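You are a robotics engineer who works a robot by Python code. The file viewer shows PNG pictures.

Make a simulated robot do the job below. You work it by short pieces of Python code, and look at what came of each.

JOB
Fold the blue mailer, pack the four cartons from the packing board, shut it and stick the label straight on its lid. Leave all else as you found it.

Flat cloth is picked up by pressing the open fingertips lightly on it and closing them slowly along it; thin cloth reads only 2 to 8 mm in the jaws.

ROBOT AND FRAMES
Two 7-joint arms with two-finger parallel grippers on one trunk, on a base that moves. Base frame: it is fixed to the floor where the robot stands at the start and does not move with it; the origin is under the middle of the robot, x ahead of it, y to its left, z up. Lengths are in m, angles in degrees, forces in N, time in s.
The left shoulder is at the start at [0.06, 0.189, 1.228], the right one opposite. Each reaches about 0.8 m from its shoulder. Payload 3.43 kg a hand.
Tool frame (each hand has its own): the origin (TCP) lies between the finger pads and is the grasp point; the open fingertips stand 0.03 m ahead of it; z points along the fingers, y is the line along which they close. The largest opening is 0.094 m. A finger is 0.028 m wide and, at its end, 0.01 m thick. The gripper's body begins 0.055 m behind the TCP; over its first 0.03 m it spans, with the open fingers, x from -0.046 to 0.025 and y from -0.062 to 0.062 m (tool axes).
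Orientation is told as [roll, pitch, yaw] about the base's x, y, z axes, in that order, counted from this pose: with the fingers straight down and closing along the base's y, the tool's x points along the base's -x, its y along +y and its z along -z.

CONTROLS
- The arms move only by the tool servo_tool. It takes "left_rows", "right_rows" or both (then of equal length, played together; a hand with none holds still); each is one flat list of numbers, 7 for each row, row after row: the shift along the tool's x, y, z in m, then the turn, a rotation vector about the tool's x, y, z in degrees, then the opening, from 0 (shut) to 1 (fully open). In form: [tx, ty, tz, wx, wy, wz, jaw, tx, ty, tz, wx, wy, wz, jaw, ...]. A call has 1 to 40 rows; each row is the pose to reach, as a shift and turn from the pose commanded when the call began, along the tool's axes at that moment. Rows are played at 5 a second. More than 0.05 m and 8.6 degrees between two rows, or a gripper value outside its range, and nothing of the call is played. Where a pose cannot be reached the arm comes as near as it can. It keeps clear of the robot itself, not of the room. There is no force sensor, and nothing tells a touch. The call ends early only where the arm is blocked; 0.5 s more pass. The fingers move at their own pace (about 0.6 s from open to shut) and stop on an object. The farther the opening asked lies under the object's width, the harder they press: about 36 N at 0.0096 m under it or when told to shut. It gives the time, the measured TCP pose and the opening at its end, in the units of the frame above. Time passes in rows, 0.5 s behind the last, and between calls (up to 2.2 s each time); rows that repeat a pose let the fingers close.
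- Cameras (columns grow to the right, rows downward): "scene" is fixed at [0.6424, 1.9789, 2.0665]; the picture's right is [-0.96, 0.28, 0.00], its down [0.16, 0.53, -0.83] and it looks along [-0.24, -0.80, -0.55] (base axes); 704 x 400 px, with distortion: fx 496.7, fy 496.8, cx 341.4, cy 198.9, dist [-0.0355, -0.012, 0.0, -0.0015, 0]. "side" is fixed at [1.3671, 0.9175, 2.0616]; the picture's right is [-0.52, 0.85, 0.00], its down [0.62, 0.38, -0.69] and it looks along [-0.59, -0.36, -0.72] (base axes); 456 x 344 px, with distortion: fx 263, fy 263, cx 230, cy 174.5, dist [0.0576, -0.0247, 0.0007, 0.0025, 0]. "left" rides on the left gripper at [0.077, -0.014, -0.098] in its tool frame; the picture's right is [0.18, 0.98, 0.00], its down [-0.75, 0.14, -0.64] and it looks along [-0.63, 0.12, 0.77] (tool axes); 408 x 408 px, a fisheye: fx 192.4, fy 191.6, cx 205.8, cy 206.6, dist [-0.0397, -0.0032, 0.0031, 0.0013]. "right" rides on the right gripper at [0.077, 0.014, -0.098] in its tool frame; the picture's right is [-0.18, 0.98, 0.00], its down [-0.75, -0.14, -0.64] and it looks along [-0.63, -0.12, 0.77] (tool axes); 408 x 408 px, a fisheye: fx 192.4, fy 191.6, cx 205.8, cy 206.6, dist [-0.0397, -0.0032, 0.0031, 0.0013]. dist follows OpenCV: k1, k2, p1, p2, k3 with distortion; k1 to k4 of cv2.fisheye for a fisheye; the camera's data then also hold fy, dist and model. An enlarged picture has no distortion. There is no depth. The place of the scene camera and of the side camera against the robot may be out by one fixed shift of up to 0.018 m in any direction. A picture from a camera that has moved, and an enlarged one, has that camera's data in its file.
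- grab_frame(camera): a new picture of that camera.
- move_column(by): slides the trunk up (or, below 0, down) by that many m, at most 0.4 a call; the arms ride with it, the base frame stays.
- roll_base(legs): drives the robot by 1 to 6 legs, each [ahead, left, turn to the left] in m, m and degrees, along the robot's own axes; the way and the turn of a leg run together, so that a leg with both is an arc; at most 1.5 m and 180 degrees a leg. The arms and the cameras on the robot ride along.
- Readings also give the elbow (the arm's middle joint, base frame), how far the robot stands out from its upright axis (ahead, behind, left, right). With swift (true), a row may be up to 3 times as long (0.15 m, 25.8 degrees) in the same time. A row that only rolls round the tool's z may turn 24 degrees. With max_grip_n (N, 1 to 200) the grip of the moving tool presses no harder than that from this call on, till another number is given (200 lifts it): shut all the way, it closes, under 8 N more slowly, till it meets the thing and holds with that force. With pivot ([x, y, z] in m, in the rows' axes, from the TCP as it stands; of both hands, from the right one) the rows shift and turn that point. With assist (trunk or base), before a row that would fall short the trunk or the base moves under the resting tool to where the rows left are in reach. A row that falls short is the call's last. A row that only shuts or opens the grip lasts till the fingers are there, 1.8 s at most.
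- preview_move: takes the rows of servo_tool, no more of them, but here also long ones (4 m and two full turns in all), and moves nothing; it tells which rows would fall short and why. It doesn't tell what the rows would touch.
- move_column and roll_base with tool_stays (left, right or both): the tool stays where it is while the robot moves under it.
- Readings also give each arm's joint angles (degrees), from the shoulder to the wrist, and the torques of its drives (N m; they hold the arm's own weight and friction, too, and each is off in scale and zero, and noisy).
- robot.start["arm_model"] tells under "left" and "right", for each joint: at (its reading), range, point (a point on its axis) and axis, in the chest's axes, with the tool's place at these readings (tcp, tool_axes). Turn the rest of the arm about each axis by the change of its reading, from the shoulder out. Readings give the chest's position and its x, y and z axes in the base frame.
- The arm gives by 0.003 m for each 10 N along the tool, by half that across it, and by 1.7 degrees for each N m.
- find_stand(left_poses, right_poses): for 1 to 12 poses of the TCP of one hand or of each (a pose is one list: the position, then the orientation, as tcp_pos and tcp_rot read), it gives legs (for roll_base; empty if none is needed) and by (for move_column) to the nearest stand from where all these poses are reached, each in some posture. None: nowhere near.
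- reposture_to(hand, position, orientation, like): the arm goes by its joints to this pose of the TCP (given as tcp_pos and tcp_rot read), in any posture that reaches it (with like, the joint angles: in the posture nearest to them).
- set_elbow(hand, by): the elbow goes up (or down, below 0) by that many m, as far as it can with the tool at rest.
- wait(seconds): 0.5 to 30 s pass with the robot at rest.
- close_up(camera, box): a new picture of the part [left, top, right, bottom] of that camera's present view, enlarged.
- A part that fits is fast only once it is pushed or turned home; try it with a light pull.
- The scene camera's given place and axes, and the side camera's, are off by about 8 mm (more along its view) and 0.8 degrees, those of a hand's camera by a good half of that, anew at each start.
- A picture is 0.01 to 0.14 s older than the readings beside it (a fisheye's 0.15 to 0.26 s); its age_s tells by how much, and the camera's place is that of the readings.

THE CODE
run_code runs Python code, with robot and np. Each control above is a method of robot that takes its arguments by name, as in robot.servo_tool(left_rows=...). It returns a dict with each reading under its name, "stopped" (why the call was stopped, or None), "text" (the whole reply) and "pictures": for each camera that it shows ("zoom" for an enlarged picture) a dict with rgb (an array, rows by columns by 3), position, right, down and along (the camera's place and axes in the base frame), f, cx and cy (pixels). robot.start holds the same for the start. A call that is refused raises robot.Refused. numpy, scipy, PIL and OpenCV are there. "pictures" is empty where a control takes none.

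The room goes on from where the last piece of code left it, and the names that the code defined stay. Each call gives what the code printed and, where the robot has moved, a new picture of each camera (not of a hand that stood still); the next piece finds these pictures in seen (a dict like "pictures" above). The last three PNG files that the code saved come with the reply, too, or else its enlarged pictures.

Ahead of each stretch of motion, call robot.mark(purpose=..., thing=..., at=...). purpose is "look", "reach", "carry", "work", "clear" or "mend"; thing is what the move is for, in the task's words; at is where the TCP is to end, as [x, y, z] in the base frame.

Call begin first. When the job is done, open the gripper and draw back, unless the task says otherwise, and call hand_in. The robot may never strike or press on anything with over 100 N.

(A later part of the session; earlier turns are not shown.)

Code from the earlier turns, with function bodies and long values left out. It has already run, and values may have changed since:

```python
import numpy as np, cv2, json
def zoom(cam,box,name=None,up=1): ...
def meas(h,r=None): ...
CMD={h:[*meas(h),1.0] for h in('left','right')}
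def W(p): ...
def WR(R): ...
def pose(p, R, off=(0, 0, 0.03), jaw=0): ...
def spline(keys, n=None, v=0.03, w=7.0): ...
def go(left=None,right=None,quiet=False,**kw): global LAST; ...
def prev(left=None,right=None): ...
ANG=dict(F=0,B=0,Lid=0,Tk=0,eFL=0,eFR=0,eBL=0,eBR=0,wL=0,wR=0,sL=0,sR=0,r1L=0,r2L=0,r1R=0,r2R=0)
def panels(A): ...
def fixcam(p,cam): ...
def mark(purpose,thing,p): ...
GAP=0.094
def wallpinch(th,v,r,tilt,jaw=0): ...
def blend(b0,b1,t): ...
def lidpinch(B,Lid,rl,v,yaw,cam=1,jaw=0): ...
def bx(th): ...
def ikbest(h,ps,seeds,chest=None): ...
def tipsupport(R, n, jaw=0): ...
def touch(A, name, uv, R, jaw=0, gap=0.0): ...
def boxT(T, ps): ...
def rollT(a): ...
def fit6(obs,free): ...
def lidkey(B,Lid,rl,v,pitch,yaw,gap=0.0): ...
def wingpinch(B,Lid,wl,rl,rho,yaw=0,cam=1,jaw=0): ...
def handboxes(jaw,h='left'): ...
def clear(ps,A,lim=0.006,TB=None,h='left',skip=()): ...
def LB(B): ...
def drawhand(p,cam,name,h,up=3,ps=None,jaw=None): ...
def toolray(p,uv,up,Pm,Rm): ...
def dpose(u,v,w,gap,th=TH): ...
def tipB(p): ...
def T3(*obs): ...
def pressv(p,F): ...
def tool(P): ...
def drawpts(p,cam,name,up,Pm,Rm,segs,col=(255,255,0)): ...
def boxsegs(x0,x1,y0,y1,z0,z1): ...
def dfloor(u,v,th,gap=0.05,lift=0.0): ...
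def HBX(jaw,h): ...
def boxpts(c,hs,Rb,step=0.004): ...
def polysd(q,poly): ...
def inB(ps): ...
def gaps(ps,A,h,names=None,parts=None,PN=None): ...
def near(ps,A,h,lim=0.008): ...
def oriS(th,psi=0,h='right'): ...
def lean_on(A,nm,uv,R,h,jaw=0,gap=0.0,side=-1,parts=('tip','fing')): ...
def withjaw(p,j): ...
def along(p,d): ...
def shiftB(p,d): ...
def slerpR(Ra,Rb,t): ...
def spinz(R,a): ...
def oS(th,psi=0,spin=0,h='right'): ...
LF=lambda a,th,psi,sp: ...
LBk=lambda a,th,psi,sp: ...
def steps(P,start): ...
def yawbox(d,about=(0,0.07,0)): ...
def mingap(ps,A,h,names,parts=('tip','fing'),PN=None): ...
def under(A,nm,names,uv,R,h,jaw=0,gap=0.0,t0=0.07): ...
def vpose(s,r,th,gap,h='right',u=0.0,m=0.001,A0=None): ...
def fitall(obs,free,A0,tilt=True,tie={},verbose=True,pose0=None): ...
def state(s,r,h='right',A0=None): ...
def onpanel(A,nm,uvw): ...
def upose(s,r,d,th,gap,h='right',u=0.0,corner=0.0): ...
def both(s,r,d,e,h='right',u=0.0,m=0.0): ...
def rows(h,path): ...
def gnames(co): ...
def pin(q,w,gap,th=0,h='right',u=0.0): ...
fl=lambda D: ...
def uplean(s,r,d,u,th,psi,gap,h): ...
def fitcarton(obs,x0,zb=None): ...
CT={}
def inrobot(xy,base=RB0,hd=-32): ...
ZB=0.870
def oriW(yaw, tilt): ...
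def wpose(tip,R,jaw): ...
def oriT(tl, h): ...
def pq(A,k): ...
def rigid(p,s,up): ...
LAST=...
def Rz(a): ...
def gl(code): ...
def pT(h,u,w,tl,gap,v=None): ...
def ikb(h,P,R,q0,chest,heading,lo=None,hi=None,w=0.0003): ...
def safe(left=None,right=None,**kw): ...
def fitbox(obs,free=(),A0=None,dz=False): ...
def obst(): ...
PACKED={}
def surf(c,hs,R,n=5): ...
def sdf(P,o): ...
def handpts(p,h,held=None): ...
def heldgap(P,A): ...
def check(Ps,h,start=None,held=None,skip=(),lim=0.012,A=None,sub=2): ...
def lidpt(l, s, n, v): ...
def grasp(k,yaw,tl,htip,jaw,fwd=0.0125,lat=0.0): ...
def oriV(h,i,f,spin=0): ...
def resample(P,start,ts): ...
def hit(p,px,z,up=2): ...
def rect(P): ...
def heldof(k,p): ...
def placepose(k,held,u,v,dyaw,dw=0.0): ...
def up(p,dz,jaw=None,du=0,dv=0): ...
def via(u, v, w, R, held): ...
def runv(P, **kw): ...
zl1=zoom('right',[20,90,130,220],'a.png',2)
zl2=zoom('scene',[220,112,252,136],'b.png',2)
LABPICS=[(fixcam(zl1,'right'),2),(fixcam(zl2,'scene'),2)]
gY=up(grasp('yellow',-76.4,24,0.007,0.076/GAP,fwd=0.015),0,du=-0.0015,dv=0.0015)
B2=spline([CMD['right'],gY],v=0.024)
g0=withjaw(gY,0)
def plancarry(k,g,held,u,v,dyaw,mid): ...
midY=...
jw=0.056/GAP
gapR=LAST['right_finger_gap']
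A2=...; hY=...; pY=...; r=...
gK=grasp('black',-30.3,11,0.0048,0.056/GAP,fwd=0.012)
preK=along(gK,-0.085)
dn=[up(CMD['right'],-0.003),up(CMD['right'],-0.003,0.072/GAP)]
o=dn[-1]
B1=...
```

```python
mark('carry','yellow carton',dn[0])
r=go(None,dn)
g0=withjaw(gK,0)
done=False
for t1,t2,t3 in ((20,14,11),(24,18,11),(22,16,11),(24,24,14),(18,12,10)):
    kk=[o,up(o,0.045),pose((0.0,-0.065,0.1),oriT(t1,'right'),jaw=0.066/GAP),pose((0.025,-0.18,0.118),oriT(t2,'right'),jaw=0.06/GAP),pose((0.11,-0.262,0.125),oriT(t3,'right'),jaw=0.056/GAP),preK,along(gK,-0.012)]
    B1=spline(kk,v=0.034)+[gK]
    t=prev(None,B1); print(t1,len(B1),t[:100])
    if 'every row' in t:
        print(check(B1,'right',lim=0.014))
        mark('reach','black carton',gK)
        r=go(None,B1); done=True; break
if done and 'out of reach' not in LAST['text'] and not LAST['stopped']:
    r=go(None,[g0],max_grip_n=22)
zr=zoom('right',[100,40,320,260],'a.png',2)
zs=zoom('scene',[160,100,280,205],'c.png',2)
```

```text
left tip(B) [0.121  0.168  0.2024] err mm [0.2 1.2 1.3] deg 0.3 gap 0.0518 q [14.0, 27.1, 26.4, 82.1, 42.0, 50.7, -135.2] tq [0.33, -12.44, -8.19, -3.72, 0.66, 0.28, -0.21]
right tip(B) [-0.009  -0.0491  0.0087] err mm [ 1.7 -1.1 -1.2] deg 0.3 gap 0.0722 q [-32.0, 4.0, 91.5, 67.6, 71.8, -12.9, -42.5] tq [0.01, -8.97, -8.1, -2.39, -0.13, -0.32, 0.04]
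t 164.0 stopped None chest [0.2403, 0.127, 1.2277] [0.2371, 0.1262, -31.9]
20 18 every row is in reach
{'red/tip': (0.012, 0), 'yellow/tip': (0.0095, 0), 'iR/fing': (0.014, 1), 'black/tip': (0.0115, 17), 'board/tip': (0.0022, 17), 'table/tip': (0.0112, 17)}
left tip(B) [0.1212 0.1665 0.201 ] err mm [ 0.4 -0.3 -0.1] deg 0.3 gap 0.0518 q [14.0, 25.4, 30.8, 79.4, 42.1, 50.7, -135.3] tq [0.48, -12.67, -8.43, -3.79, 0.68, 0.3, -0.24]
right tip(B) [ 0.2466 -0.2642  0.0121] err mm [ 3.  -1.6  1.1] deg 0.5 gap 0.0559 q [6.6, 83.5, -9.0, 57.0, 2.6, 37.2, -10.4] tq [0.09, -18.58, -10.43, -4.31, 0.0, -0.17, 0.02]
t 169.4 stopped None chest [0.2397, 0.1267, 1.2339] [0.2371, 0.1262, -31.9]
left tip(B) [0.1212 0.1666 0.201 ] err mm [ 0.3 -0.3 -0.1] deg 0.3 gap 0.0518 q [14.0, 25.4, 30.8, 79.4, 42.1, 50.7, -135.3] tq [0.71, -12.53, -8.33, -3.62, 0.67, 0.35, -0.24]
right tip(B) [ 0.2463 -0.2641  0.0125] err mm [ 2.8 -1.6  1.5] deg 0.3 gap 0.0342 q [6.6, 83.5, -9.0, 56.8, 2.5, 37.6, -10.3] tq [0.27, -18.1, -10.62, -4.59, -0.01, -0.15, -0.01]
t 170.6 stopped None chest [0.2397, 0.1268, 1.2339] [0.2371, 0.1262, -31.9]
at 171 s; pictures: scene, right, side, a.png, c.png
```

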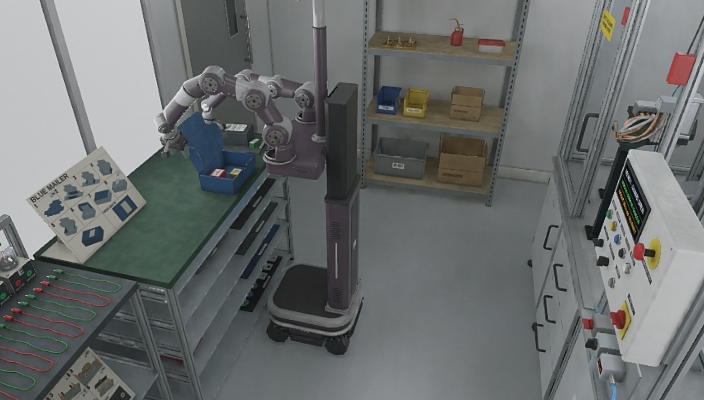

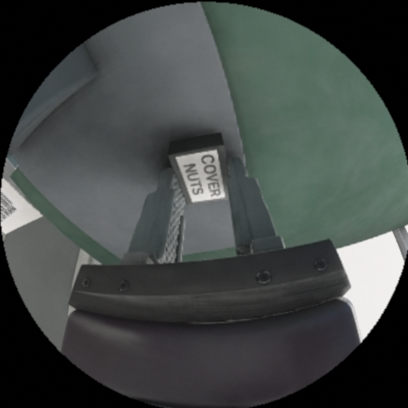

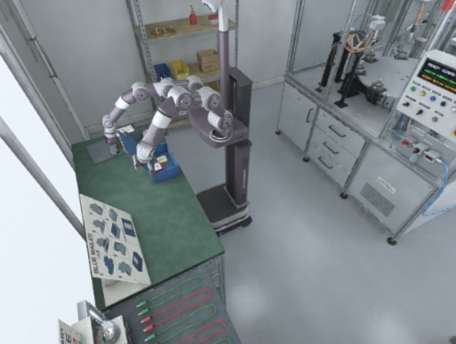

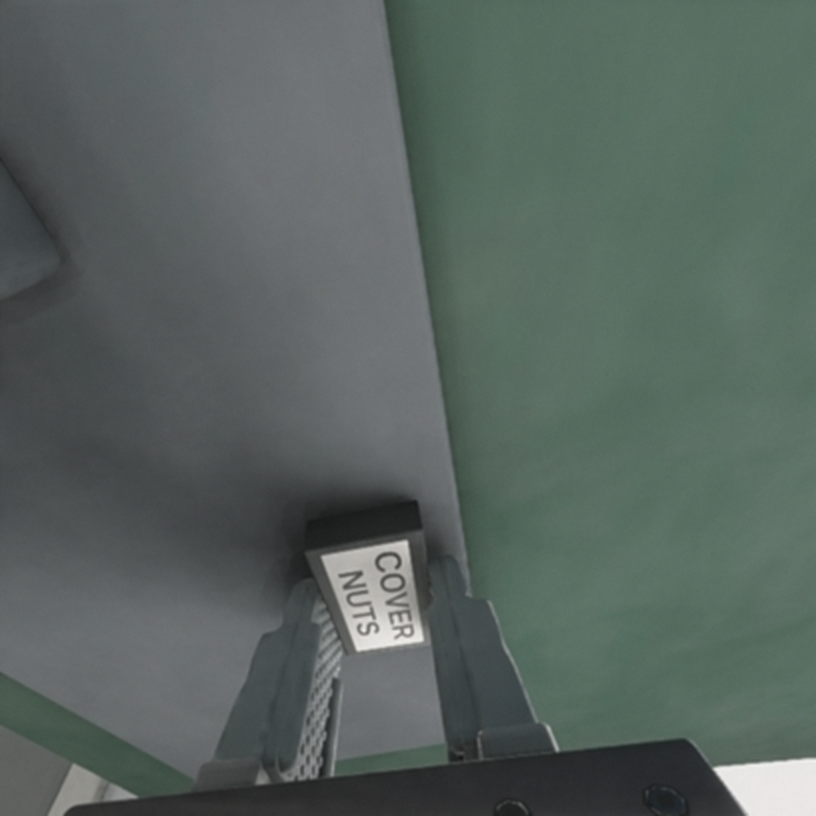

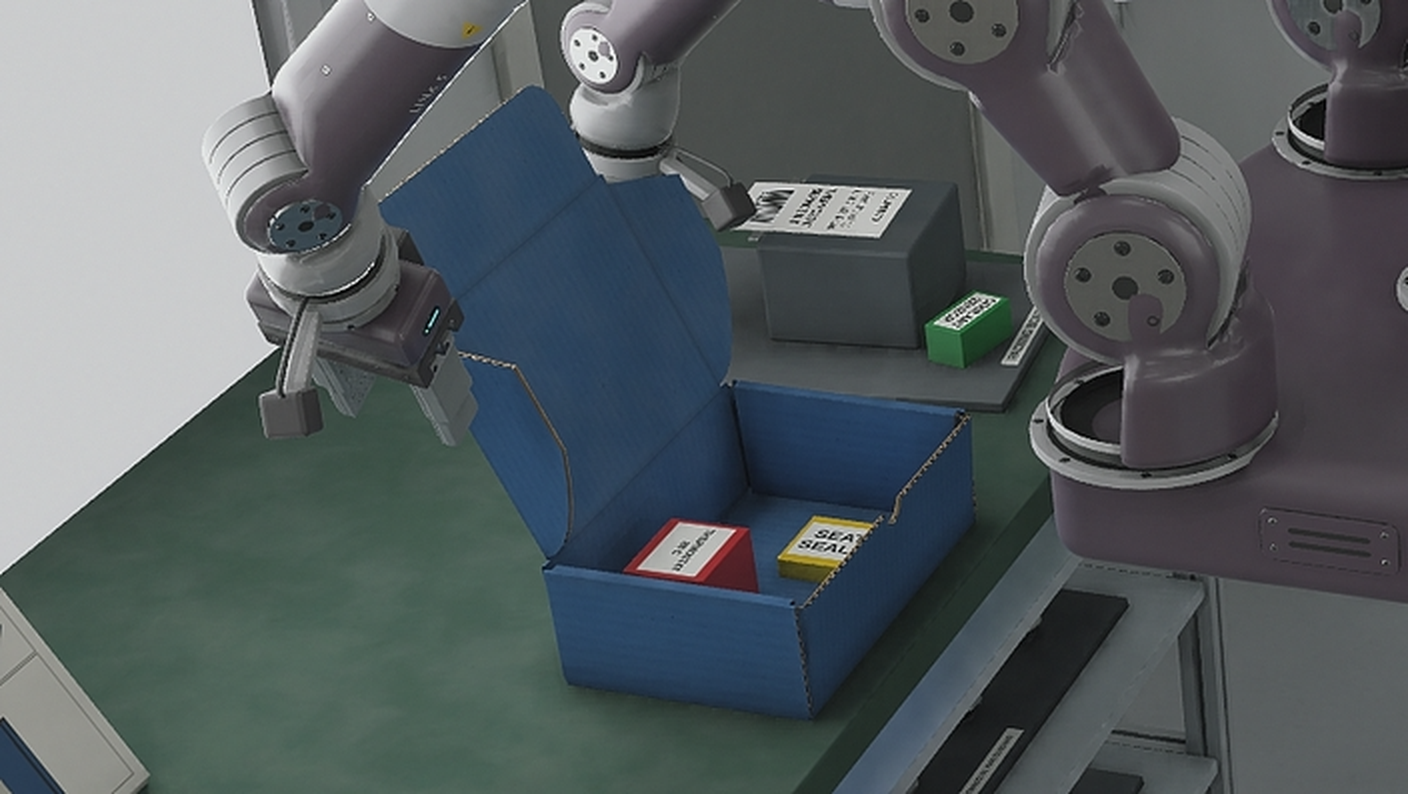

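```python
zl3=zoom('right',[0,120,90,260],'b.png',2); LABPICS.append((fixcam(zl3,'right'),2))
hm=heldof('black',(*meas('right'),0)); hK=(np.array([hm[0][0],0,hm[0][2]]),heldof('black',gK)[1],hm[2])
midK=[lambda p:along(g0,-0.06),lambda p:pose((0.13,-0.258,0.118),oriT(11,'right')),lambda p:pose((0.04,-0.19,0.122),oriT(11,'right')),lambda p:pose((0.03,-0.085,0.108),oriT(11,'right')),lambda p:up(p,0.065,du=-0.003)]
pK,A2=plancarry('black',gK,hK,0.0445,-0.048,0,midK)
jw=0.0342/GAP
ck=check([withjaw(p,jw) for p in A2+[pK]],'right',start=withjaw(g0,jw),held=hK,skip=('black',),lim=0.02); print(len(A2),ck)
if all(v[0]>0.011 for k,v in ck.items() if k.startswith(('label','wR','disp','Lid','rR','sR','F/'))):
    mark('carry','black carton',pK)
    r=runv(A2); print(tipB(pK))
zr=zoom('right',[100,40,320,260],'a.png',2)
zs=zoom('scene',[160,100,280,205],'c.png',2)
```

```text
15 {'board/held': (0.0173, 0), 'B/held': (0.0081, 15), 'Lid/held': (0.0184, 13), 'B/tip': (0.0149, 15), 'yellow/held': (0.0059, 15), 'base/tip': (0.0037, 15), 'Lid/gbox': (0.0161, 15), 'table/tip': (0.0065, 15), 'base/held': (0.0, 15)}
left tip(B) [0.1206 0.1679 0.2006] err mm [-0.3  1.1 -0.5] deg 0.3 gap 0.0518 q [14.0, 25.5, 30.8, 79.3, 42.1, 50.7, -135.2] tq [0.37, -12.58, -8.22, -4.08, 0.67, 0.35, -0.29]
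right tip(B) [ 0.0496 -0.0476  0.0094] err mm [-0.3  0.3 -1.9] deg 0.4 gap 0.0342 q [-23.5, 41.0, 35.8, 87.4, -40.4, 6.6, 62.6] tq [-0.38, -13.58, -7.96, -2.07, -0.14, -0.1, 0.04]
t 174.1 stopped None chest [0.2406, 0.1271, 1.2338] [0.2371, 0.1262, -31.9]
[ 0.0497 -0.048   0.0063]
at 174 s; pictures: scene, right, side, b.png, a.png, c.png
```

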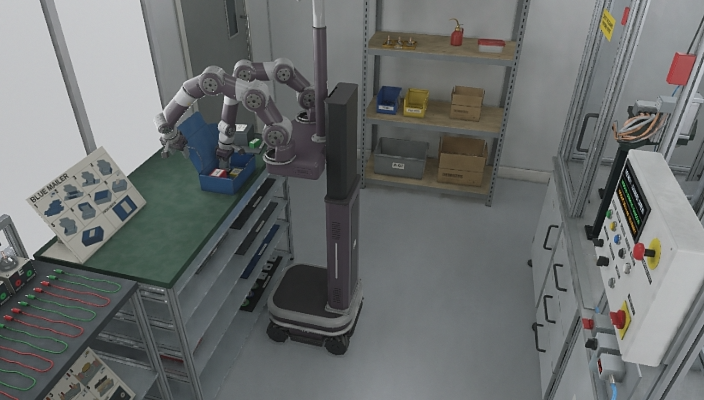

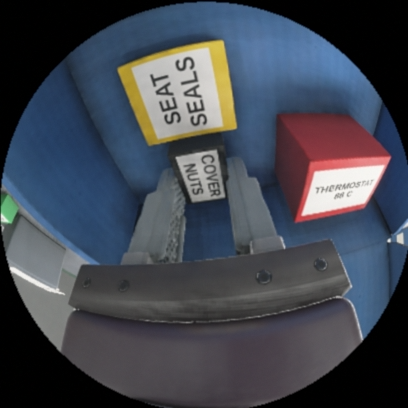

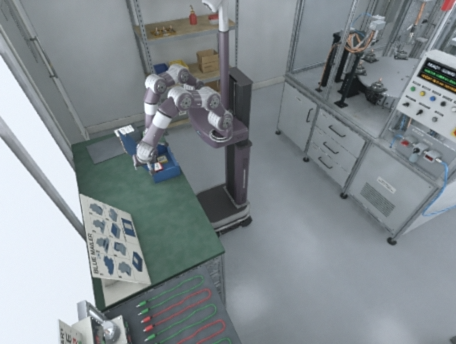

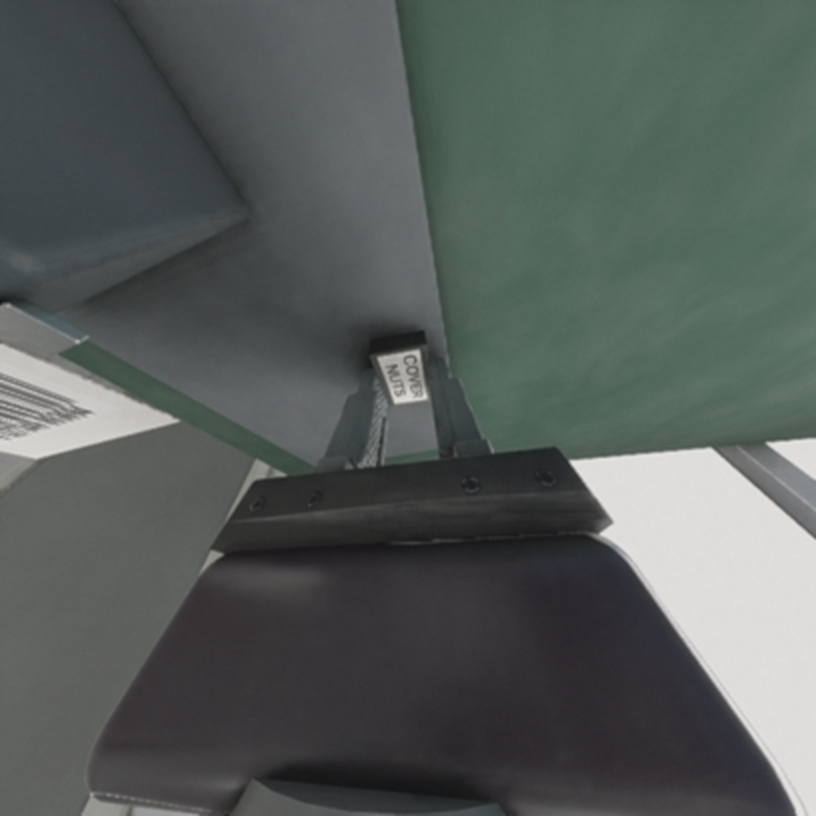

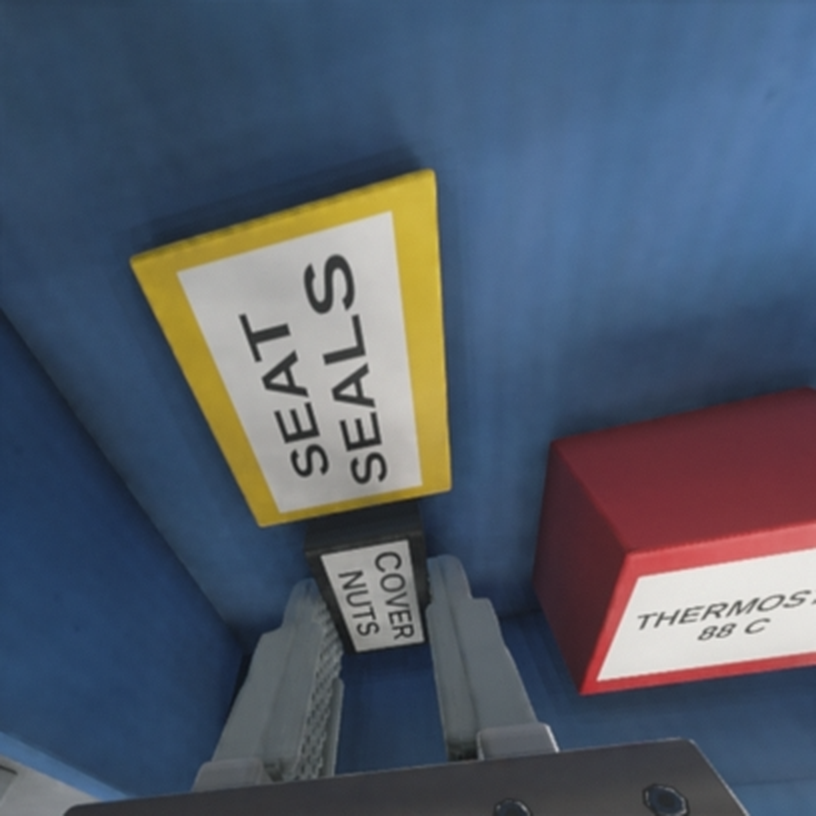

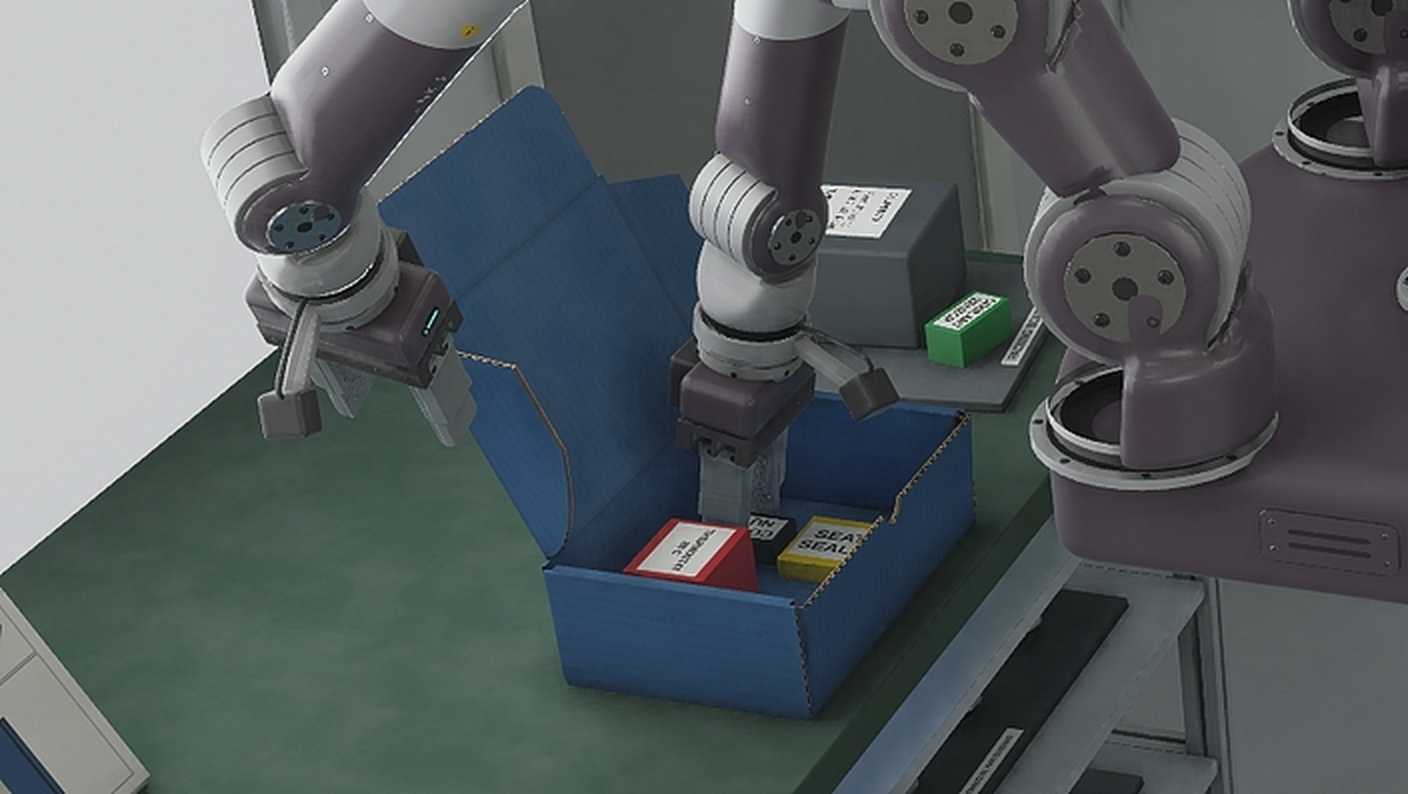

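```python
dn=[up(CMD['right'],-0.0035),up(CMD['right'],-0.0035,0.05/GAP)]
PACKED['black']=(0.0445,-0.0476,0)
o=dn[-1]
gG=grasp('green',-42.1,0,0.006,0.080/GAP)
preG=along(gG,-0.062)
kk=[o,up(o,0.05,du=-0.009),pose((0.022,-0.075,0.102),oriT(6,'right'),jaw=0.056/GAP),pose((0.005,-0.19,0.112),Rz(-4)@oriT(2,'right'),jaw=0.07/GAP),pose((0.01,-0.295,0.1),Rz(-9)@oriT(0,'right'),jaw=0.08/GAP),preG]
B1=spline(kk,v=0.036)
ck=check(B1,'right',start=o,lim=0.02); print(len(B1),ck)
print(check(spline([preG,gG],v=0.02),'right',start=preG,lim=0.025))
if all(v[0]>0.011 for k,v in ck.items() if k.startswith(('label','wR','disp','Lid','rR','sR','F/'))):
    mark('carry','black carton',dn[0])
    r=go(None,dn)
    mark('reach','green carton',gG)
    r=runv(B1)
zr=zoom('right',[100,40,320,260],'a.png',2)
zs=zoom('scene',[160,100,280,205],'c.png',2)
```

```text
11 {'B/tip': (0.0194, 0), 'red/fing': (0.0135, 0), 'black/tip': (0.0103, 0), 'red/tip': (0.0191, 0), 'rR/tip': (0.0192, 2), 'iR/tip': (0.0186, 2)}
{'green/tip': (0.0108, 2), 'green/fing': (0.0118, 3), 'board/tip': (0.006, 3), 'table/tip': (0.015, 3), 'disp/body': (0.0238, 3), 'disp/gbox': (0.0243, 3), 'label/gbox': (0.0227, 3)}
left tip(B) [0.1204 0.1678 0.2006] err mm [-0.4  1.  -0.5] deg 0.3 gap 0.0518 q [14.0, 25.6, 30.8, 79.2, 42.0, 50.7, -135.2] tq [0.34, -12.89, -8.36, -3.58, 0.67, 0.31, -0.26]
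right tip(B) [ 0.0488 -0.0476  0.0065] err mm [-1.   0.3 -1.3] deg 0.4 gap 0.0499 q [-23.5, 41.5, 36.1, 86.8, -40.6, 6.6, 62.7] tq [-0.04, -14.15, -7.85, -2.29, -0.14, -0.09, 0.07]
t 174.8 stopped None chest [0.2404, 0.1272, 1.2338] [0.2371, 0.1262, -31.9]
left tip(B) [0.1199 0.1661 0.2017] err mm [-0.9 -0.7  0.6] deg 0.3 gap 0.0518 q [14.0, 25.6, 30.8, 79.2, 42.0, 50.7, -135.2] tq [0.37, -12.84, -8.31, -3.8, 0.68, 0.3, -0.22]
right tip(B) [ 0.0126 -0.3327  0.0726] err mm [ 0.5 -0.7 -1.6] deg 0.3 gap 0.0803 q [20.6, 42.0, 12.9, 105.3, 0.4, 19.7, -10.9] tq [0.11, -13.29, -7.67, -2.13, -0.11, -0.03, 0.07]
t 177.9 stopped None chest [0.24, 0.1273, 1.2348] [0.2371, 0.1262, -31.9]
at 178 s; pictures: scene, right, side, a.png, c.png
```

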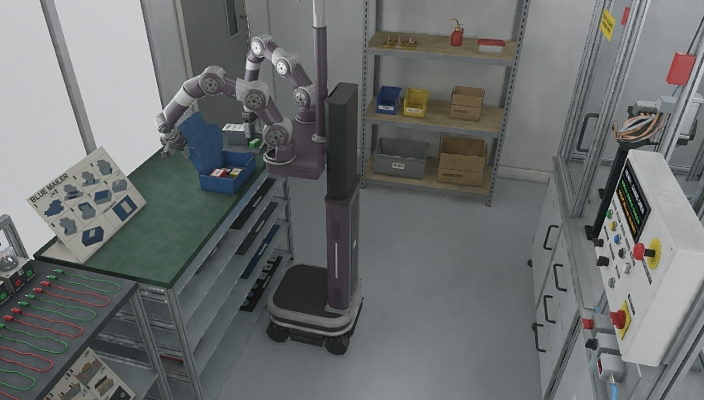

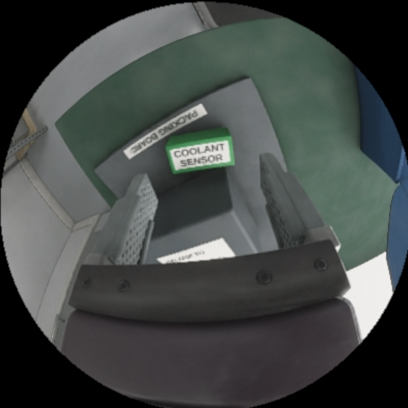

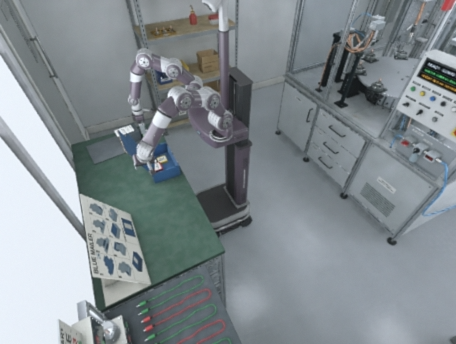

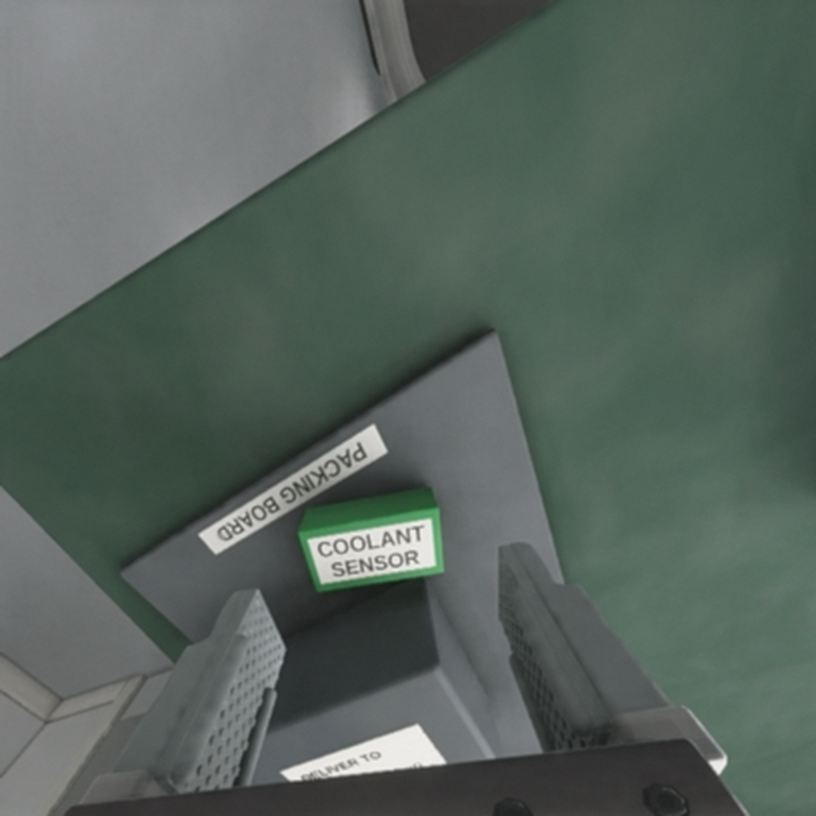

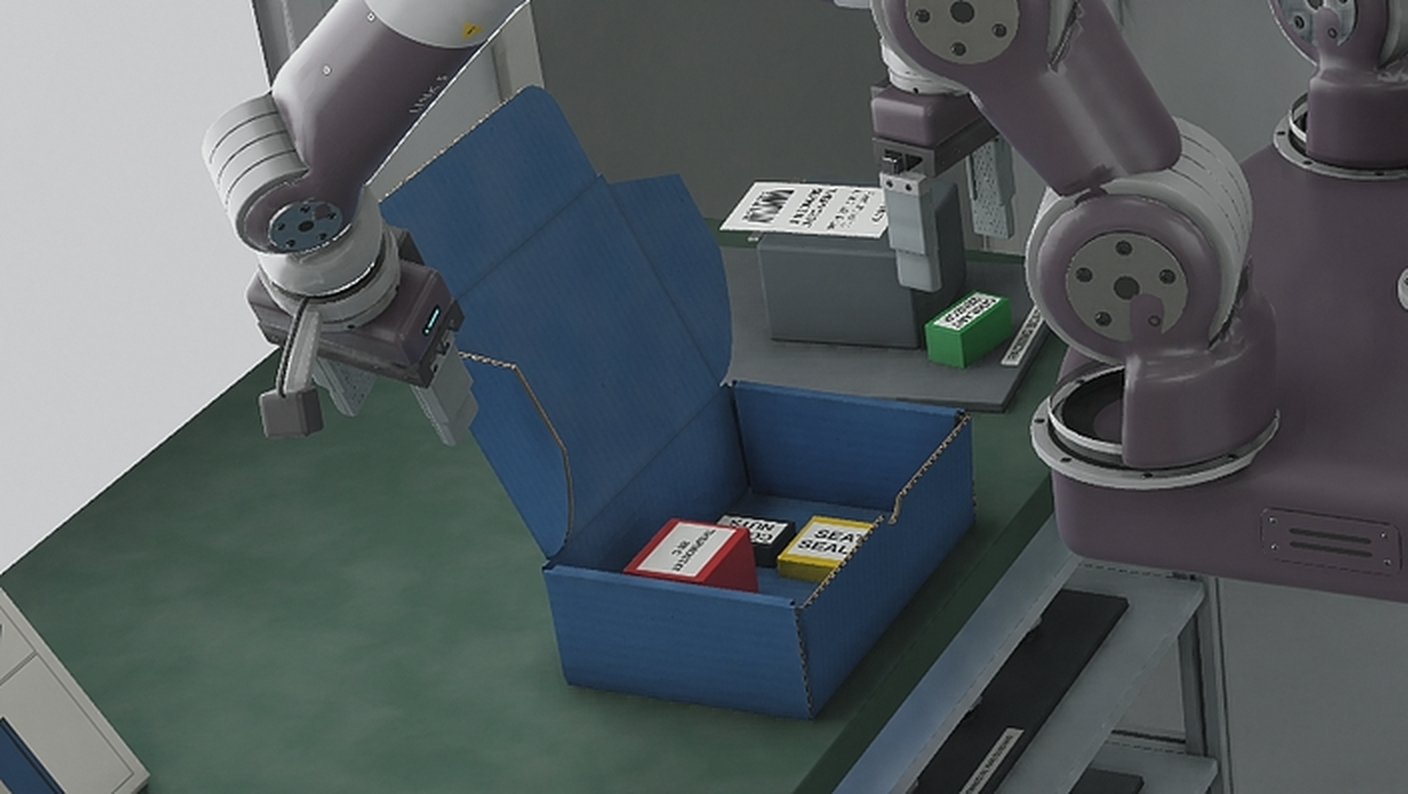

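```python
zG=fixcam(zr,'right'); LABPICS.append((zG,2))
c,L_,an=rect([hit(zG,q,ZB+0.0273) for q in ((299,531),(439,507),(444,572),(318,592))]); print(c,L_,an)
print('label near corners',np.round(hit(zG,(279,773),0.945),4),np.round(hit(zG,(418,724),0.945),4))
yawG=(an[0]-90+an[2]+90)/2
if np.linalg.norm(c-CT['green'][:2])<0.012 and abs(yawG+42)<6:
    CT['green'][:3]=[c[0],c[1],yawG]
    gG=grasp('green',yawG,0,0.009,0.080/GAP); g0=withjaw(gG,0)
    B2=spline([CMD['right'],gG],v=0.024); ck=check(B2,'right',lim=0.02); print(ck)
    mark('reach','green carton',gG)
    r=safe(None,B2+[g0],max_grip_n=22)
    gapR=LAST['right_finger_gap']
    if r is not None and 0.052<gapR<0.066:
        hm=heldof('green',(*meas('right'),0)); hG=(np.array([hm[0][0],0,hm[0][2]]),heldof('green',gG)[1],hm[2])
        midG=[lambda p:up(g0,0.055,du=-0.006,dv=0.003),lambda p:pose((-0.008,-0.27,0.102),Rz(-8)@oriT(0,'right')),lambda p:pose((-0.018,-0.12,0.115),Rz(-3)@oriT(0,'right')),lambda p:up(p,0.08,dv=-0.03)]
        pG,A2=plancarry('green',gG,hG,-0.02,0.04,0,midG)
        jw=gapR/GAP
        ck=check([withjaw(p,jw) for p in A2+[pG]],'right',start=withjaw(g0,jw),held=hG,skip=('green',),lim=0.02); print(len(A2),ck)
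        if all(v[0]>0.009 for k,v in ck.items() if k.startswith(('label','wR','wL','disp','Lid','rR','sR','F/','red'))):
            mark('carry','green carton',pG)
            r=runv(A2); print(tipB(pG))
zr=zoom('right',[100,40,320,260],'a.png',2)
zs=zoom('scene',[160,100,280,205],'c.png',2)
```

```text
[ 0.4225 -0.368 ] [0.0593, 0.0295, 0.0595, 0.0299] [47.2, -42.8, -132.5, 136.8]
label near corners [ 0.4425 -0.4742  0.945 ] [ 0.4737 -0.4029  0.945 ]
{'green/tip': (0.0104, 1), 'board/tip': (0.009, 2), 'table/tip': (0.018, 2), 'green/fing': (0.0135, 2)}
left tip(B) [0.1198 0.1663 0.2018] err mm [-1.  -0.5  0.7] deg 0.3 gap 0.0518 q [14.0, 25.6, 30.8, 79.2, 42.0, 50.7, -135.2] tq [0.64, -12.54, -8.26, -3.53, 0.68, 0.31, -0.29]
right tip(B) [ 0.0136 -0.335   0.0132] err mm [ 0.6 -1.5 -2. ] deg 0.4 gap 0.0593 q [21.1, 50.5, 15.5, 99.8, 1.0, 13.8, -11.4] tq [0.13, -14.46, -7.87, -1.56, -0.16, -0.01, 0.06]
t 180.0 stopped None chest [0.2401, 0.1275, 1.2348] [0.2371, 0.1262, -31.9]
15 {'disp/tip': (0.0195, 0), 'disp/fing': (0.0188, 0), 'disp/held': (0.0169, 0), 'red/tip': (0.0138, 13), 'red/held': (0.0138, 13), 'red/fing': (0.0133, 14), 'base/tip': (0.007, 15), 'table/tip': (0.0098, 15), 'base/held': (0.0, 15)}
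left tip(B) [0.1204 0.168  0.2021] err mm [-0.5  1.2  0.9] deg 0.2 gap 0.0518 q [14.0, 25.6, 30.8, 79.2, 42.0, 50.7, -135.2] tq [0.51, -12.94, -8.32, -3.19, 0.68, 0.32, -0.26]
right tip(B) [-0.0192  0.0385  0.0111] err mm [-0.2 -1.4 -0.9] deg 0.3 gap 0.0592 q [-36.4, 51.6, 17.1, 94.3, -0.7, 16.8, 36.3] tq [0.05, -14.6, -7.87, -1.99, -0.15, -0.02, 0.06]
t 184.1 stopped None chest [0.241, 0.1281, 1.2336] [0.2371, 0.1262, -31.9]
[-0.0191  0.04    0.007 ]
at 184 s; pictures: scene, right, side, a.png, c.png
```

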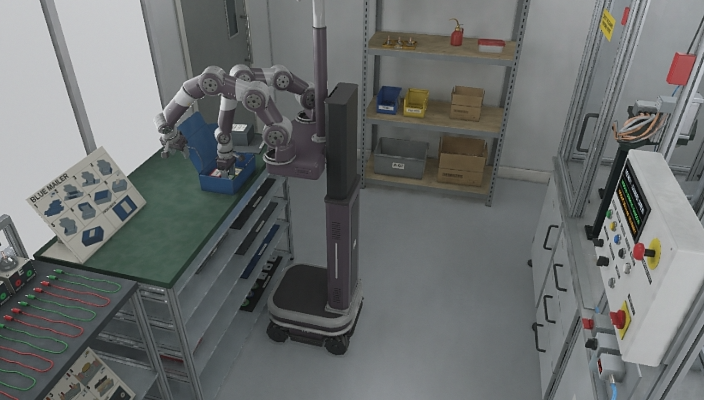

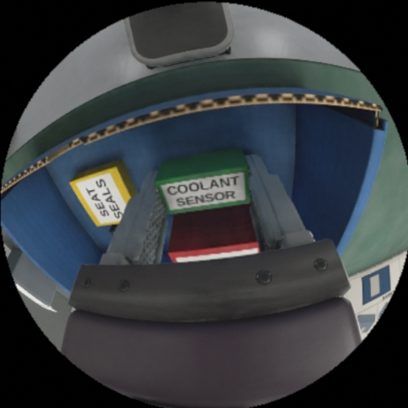

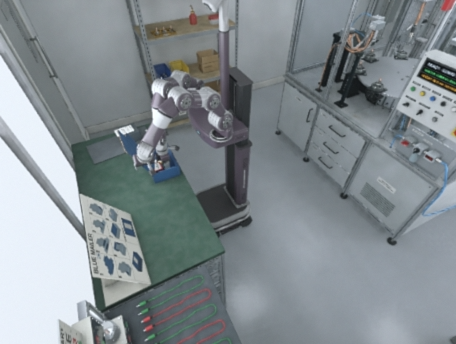

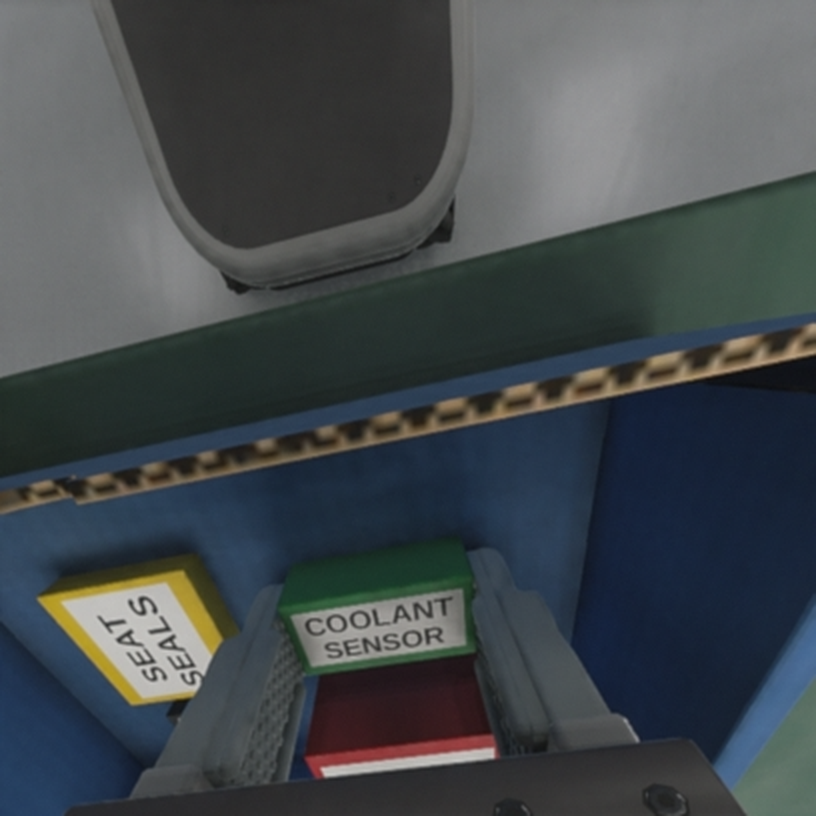

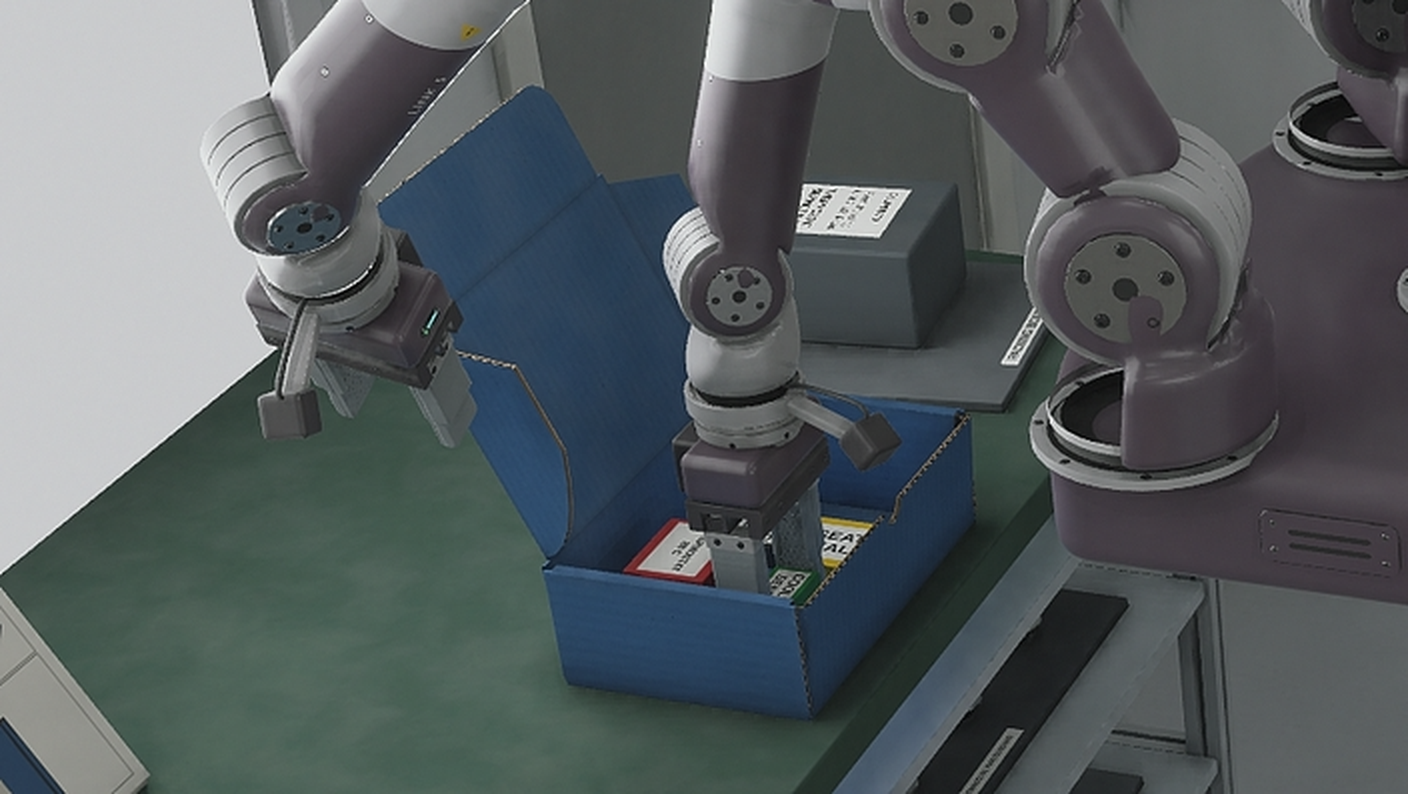

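```python
def AL(l,tR,tL,tk=0):
    A=dict(ANG); A.update(Lid=180-A['B']-l,wR=tR,wL=tL,Tk=tk); return A
def wingframe(A,h):
    nm='wL' if h=='left' else 'wR'; poly,T=panels(A)[nm]; poly=np.array(poly)
    e=poly[6]-poly[0]; e/=np.linalg.norm(e)
    d=poly[5]-poly[0]; d-=e*(d@e); d/=np.linalg.norm(d)
    return poly,poly[0]-e*0.002,e,d,-T[:3,2]      # origin at hinge end, along crease, along wing, outer normal
def fingerpts(h,g,front=True):
    sg=(-1 if h=='left' else 1)*(1 if front else -1); P=[]
    for nm,c,hs,R in HBX(g/GAP,h):
        if nm in('tip','fing') and np.sign(c[1])==sg:
            gx=np.linspace(-1,1,3); gz=np.linspace(-1,1,28 if nm=='tip' else 32)
            P+=[c+hs*np.array([a,b,d]) for a in (-1,-.5,0,.5,1) for b in gx for d in gz]
    return np.array(P)
def wingpose(h,A,R,g,s,r,gap=0.0,ref=0.0):
    poly,o,e,d,n=wingframe(A,h); sg=-1 if h=='left' else 1
    refp=np.array([-0.0135,sg*(g/2+ref),0.03])
    tcp=o+e*s+d*r+n*0.003-R@refp
    Q=tcp+fingerpts(h,g)@R.T-o
    ins=polysd(np.c_[Q@e,Q@d],np.c_[(poly-o)@e,(poly-o)@d])<0.0005
    tcp=tcp+n*(0.003+gap-(Q[ins]@n).min())
    return (W(tcp),WR(R),g/GAP)
A=AL(113.3,1.7,75.6)
for h in ('left','right'):
    poly,o,e,d,n=wingframe(A,h); print(h,np.round(o,4),np.round(e,2),np.round(d,2),np.round(n,2))
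KF=[(113.3,1.7,75.6),(108,10,79),(105,20,86),(104,30,92),(103,45,98),(102,60,103),(100,75,108),(97,90,114),(93,103,120),(86,105,120),(78,105,120),(70,105,120),(62,105,120),(55,105,120),(49,105,120),(44,105,120)]
def fL(l): return float(np.interp(l,[44,93],[-1,10]))
def closing(l,tR,tL,gapR=0,gapL=0):
    A=AL(l,tR,tL)
    return wingpose('left',A,oriV('left',30,fL(l)),0.060,0.112,0.040,gapL),wingpose('right',A,oriV('right',30,10),0.066,0.112,0.049,gapR,ref=0.009)
for kf in KF:
    pl_,pr_=closing(*kf); A=AL(*kf)
    gl_={k:round(float(v),4) for k,v in gaps(pl_,A,'left').items() if v<0.012}; gr_={k:round(float(v),4) for k,v in gaps(pr_,A,'right').items() if v<0.012}
    print(kf,tipB(pl_),gl_,'\n        ',tipB(pr_),gr_)
```

```text
left [0.085  0.1105 0.0768] [0.4  0.   0.92] [-0.89  0.25  0.38] [ 0.23  0.97 -0.1 ]
right [ 0.084  -0.112   0.0773] [0.4  0.   0.92] [-0.03 -1.    0.01] [ 0.92 -0.03 -0.4 ]
(113.3, 1.7, 75.6) [0.1255 0.1369 0.1931] {'wL/tip': 0.0, 'wL/fing': 0.0081} 
         [ 0.1807 -0.173   0.1766] {'wR/tip': 0.0002, 'wR/fing': 0.0031}
(108, 10, 79) [0.1139 0.1343 0.1937] {'wL/tip': 0.0, 'wL/fing': 0.0098} 
         [ 0.1614 -0.1732  0.1842] {'wR/tip': 0.0002, 'wR/fing': 0.0045}
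(105, 20, 86) [0.1066 0.1285 0.1937] {'wL/tip': 0.0} 
         [ 0.1449 -0.1713  0.1887] {'wR/tip': 0.0, 'wR/fing': 0.0054}
(104, 30, 92) [0.1043 0.1238 0.1936] {'Lid/tip': 0.0109, 'wL/tip': -0.0} 
         [ 0.1333 -0.1674  0.1914] {'wR/tip': 0.0001, 'wR/fing': 0.006}
(103, 45, 98) [0.1025 0.1196 0.1934] {'Lid/tip': 0.0092, 'Lid/fing': 0.0107, 'wL/tip': 0.0} 
         [ 0.1203 -0.1594  0.194 ] {'wR/tip': 0.0, 'wR/fing': 0.0067}
(102, 60, 103) [0.1009 0.1162 0.193 ] {'Lid/tip': 0.0083, 'Lid/fing': 0.0084, 'Tk/tip': 0.0114, 'Tk/fing': 0.0119, 'wL/tip': 0.0} 
         [ 0.1104 -0.1495  0.1956] {'wR/tip': 0.0, 'wR/fing': 0.0087}
(100, 75, 108) [0.0976 0.1128 0.1922] {'Lid/tip': 0.0089, 'Lid/fing': 0.0083, 'Tk/tip': 0.0111, 'Tk/fing': 0.0106, 'wL/tip': 0.0} 
         [ 0.1011 -0.1378  0.1958] {'wR/tip': 0.0, 'wR/fing': 0.0117}
(97, 90, 114) [0.0928 0.1088 0.191 ] {'Lid/tip': 0.0119, 'Lid/fing': 0.0106, 'Tk/fing': 0.0115, 'wL/tip': 0.0} 
         [ 0.0929 -0.1252  0.1945] {'wR/tip': 0.0}
(93, 103, 120) [0.0866 0.105  0.189 ] {'Tk/gbox': 0.008, 'wL/tip': 0.0} 
         [ 0.0853 -0.1161  0.1917] {'wR/tip': 0.0}
(86, 105, 120) [0.0729 0.105  0.1837] {'Tk/gbox': 0.0042, 'wL/tip': 0.0, 'wL/fing': 0.012} 
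         [ 0.0719 -0.1147  0.1857] {'wR/tip': 0.0}
(78, 105, 120) [0.058  0.105  0.1757] {'Tk/gbox': 0.0032, 'wL/tip': 0.0, 'wL/fing': 0.01} 
         [ 0.0573 -0.1147  0.1769] {'wR/tip': 0.0}
(70, 105, 120) [0.0442 0.105  0.1656] {'Tk/gbox': 0.0032, 'wL/tip': 0.0, 'wL/fing': 0.008} 
         [ 0.0442 -0.1147  0.1661] {'wR/tip': 0.0, 'wR/fing': 0.0114}
(62, 105, 120) [0.0318 0.105  0.1538] {'Tk/gbox': 0.0106, 'wL/tip': 0.0, 'wL/fing': 0.0061} 
         [ 0.0327 -0.1146  0.1536] {'wR/tip': -0.0, 'wR/fing': 0.0106}
(55, 105, 120) [0.0223 0.105  0.1422] {'Lid/tip': 0.007, 'Lid/fing': 0.0109, 'wL/tip': 0.0, 'wL/fing': 0.0046} 
         [ 0.0241 -0.1145  0.1414] {'wR/tip': 0.0, 'wR/fing': 0.0099}
(49, 105, 120) [0.0152 0.105  0.1313] {'Lid/tip': 0.0013, 'Lid/fing': 0.0077, 'wL/tip': -0.0, 'wL/fing': 0.0034} 
         [ 0.018  -0.1144  0.1302] {'Lid/tip': 0.0113, 'wR/tip': 0.0, 'wR/fing': 0.0094}
(44, 105, 120) [0.0101 0.105  0.1218] {'Lid/tip': -0.0023, 'Lid/fing': 0.0057, 'wL/tip': -0.0012, 'wL/fing': 0.0025} 
         [ 0.0138 -0.1143  0.1205] {'Lid/tip': 0.0074, 'wR/tip': -0.0, 'wR/fing': 0.0089}
at 184 s; pictures: none, as the robot has not moved
```

```python
def closing(l,tR,tL,gapR=0,gapL=0):
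    A=AL(l,tR,tL)
    return wingpose('left',A,oriV('left',35,fL(l)),0.064,0.112,0.040,gapL),wingpose('right',A,oriV('right',30,10),0.066,0.112,0.049,gapR,ref=0.009)
for kf in KF[3:]:
    pl_,pr_=closing(*kf); A=AL(*kf)
    print(kf,{k:round(float(v),4) for k,v in gaps(pl_,A,'left').items() if v<0.009})
dn=[up(CMD['right'],-0.0045),up(CMD['right'],-0.0045,0.074/GAP)]
PACKED['green']=(-0.02,0.0385,0)
o=dn[-1]
Lp,Rp=closing(*KF[0],gapR=0.006,gapL=0.004)
kk=[o,up(o,0.055),pose((-0.015,0.0,0.115),oriV('right',3,2,80),jaw=0.07/GAP),pose((0.02,-0.13,0.185),oriV('right',14,5,48),jaw=0.066/GAP),pose((0.10,-0.235,0.215),oriV('right',25,8,16),jaw=0.066/GAP),up(Rp,0.012,du=0.002,dv=-0.04),Rp]
B1=spline(kk,v=0.034,w=7.5)
L1=[CMD['left']]*(len(B1)-4)+spline([CMD['left'],Lp],n=4)
print(len(B1),check(B1,'right',start=o,lim=0.016)); print(check(L1[-4:],'left',lim=0.012))
CL=[closing(*kf) for kf in KF]
print(prev([CMD['left']]*2+L1+[c[0] for c in CL],dn+B1+[c[1] for c in CL]))
```

```text
(104, 30, 92) {'wL/tip': 0.0}
(103, 45, 98) {'wL/tip': -0.0}
(102, 60, 103) {'wL/tip': 0.0}
(100, 75, 108) {'wL/tip': 0.0}
(97, 90, 114) {'wL/tip': 0.0}
(93, 103, 120) {'wL/tip': 0.0}
(86, 105, 120) {'wL/tip': -0.0}
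(78, 105, 120) {'wL/tip': -0.0}
(70, 105, 120) {'wL/tip': -0.0}
(62, 105, 120) {'wL/tip': 0.0, 'wL/fing': 0.0081}
(55, 105, 120) {'Lid/tip': 0.0086, 'wL/tip': 0.0, 'wL/fing': 0.0067}
(49, 105, 120) {'Lid/tip': 0.003, 'wL/tip': -0.0, 'wL/fing': 0.0055}
(44, 105, 120) {'Lid/tip': -0.001, 'wL/tip': -0.0011, 'wL/fing': 0.0047}
18 {'red/tip': (0.0144, 0), 'red/fing': (0.0137, 0), 'green/tip': (0.0063, 0), 'wR/tip': (0.0053, 17), 'wR/fing': (0.0019, 17)}
{'wL/tip': (0.004, 3)}
right hand would fall short: row 19 (row 19: joint 3, 6 at its end (1 is at the shoulder); short by 0.027 m and 4.0 degrees; another posture of the arm reaches the last pose; with assist the robot looks for a place from which the rows are in reach)
at 184 s; pictures: scene, side
```

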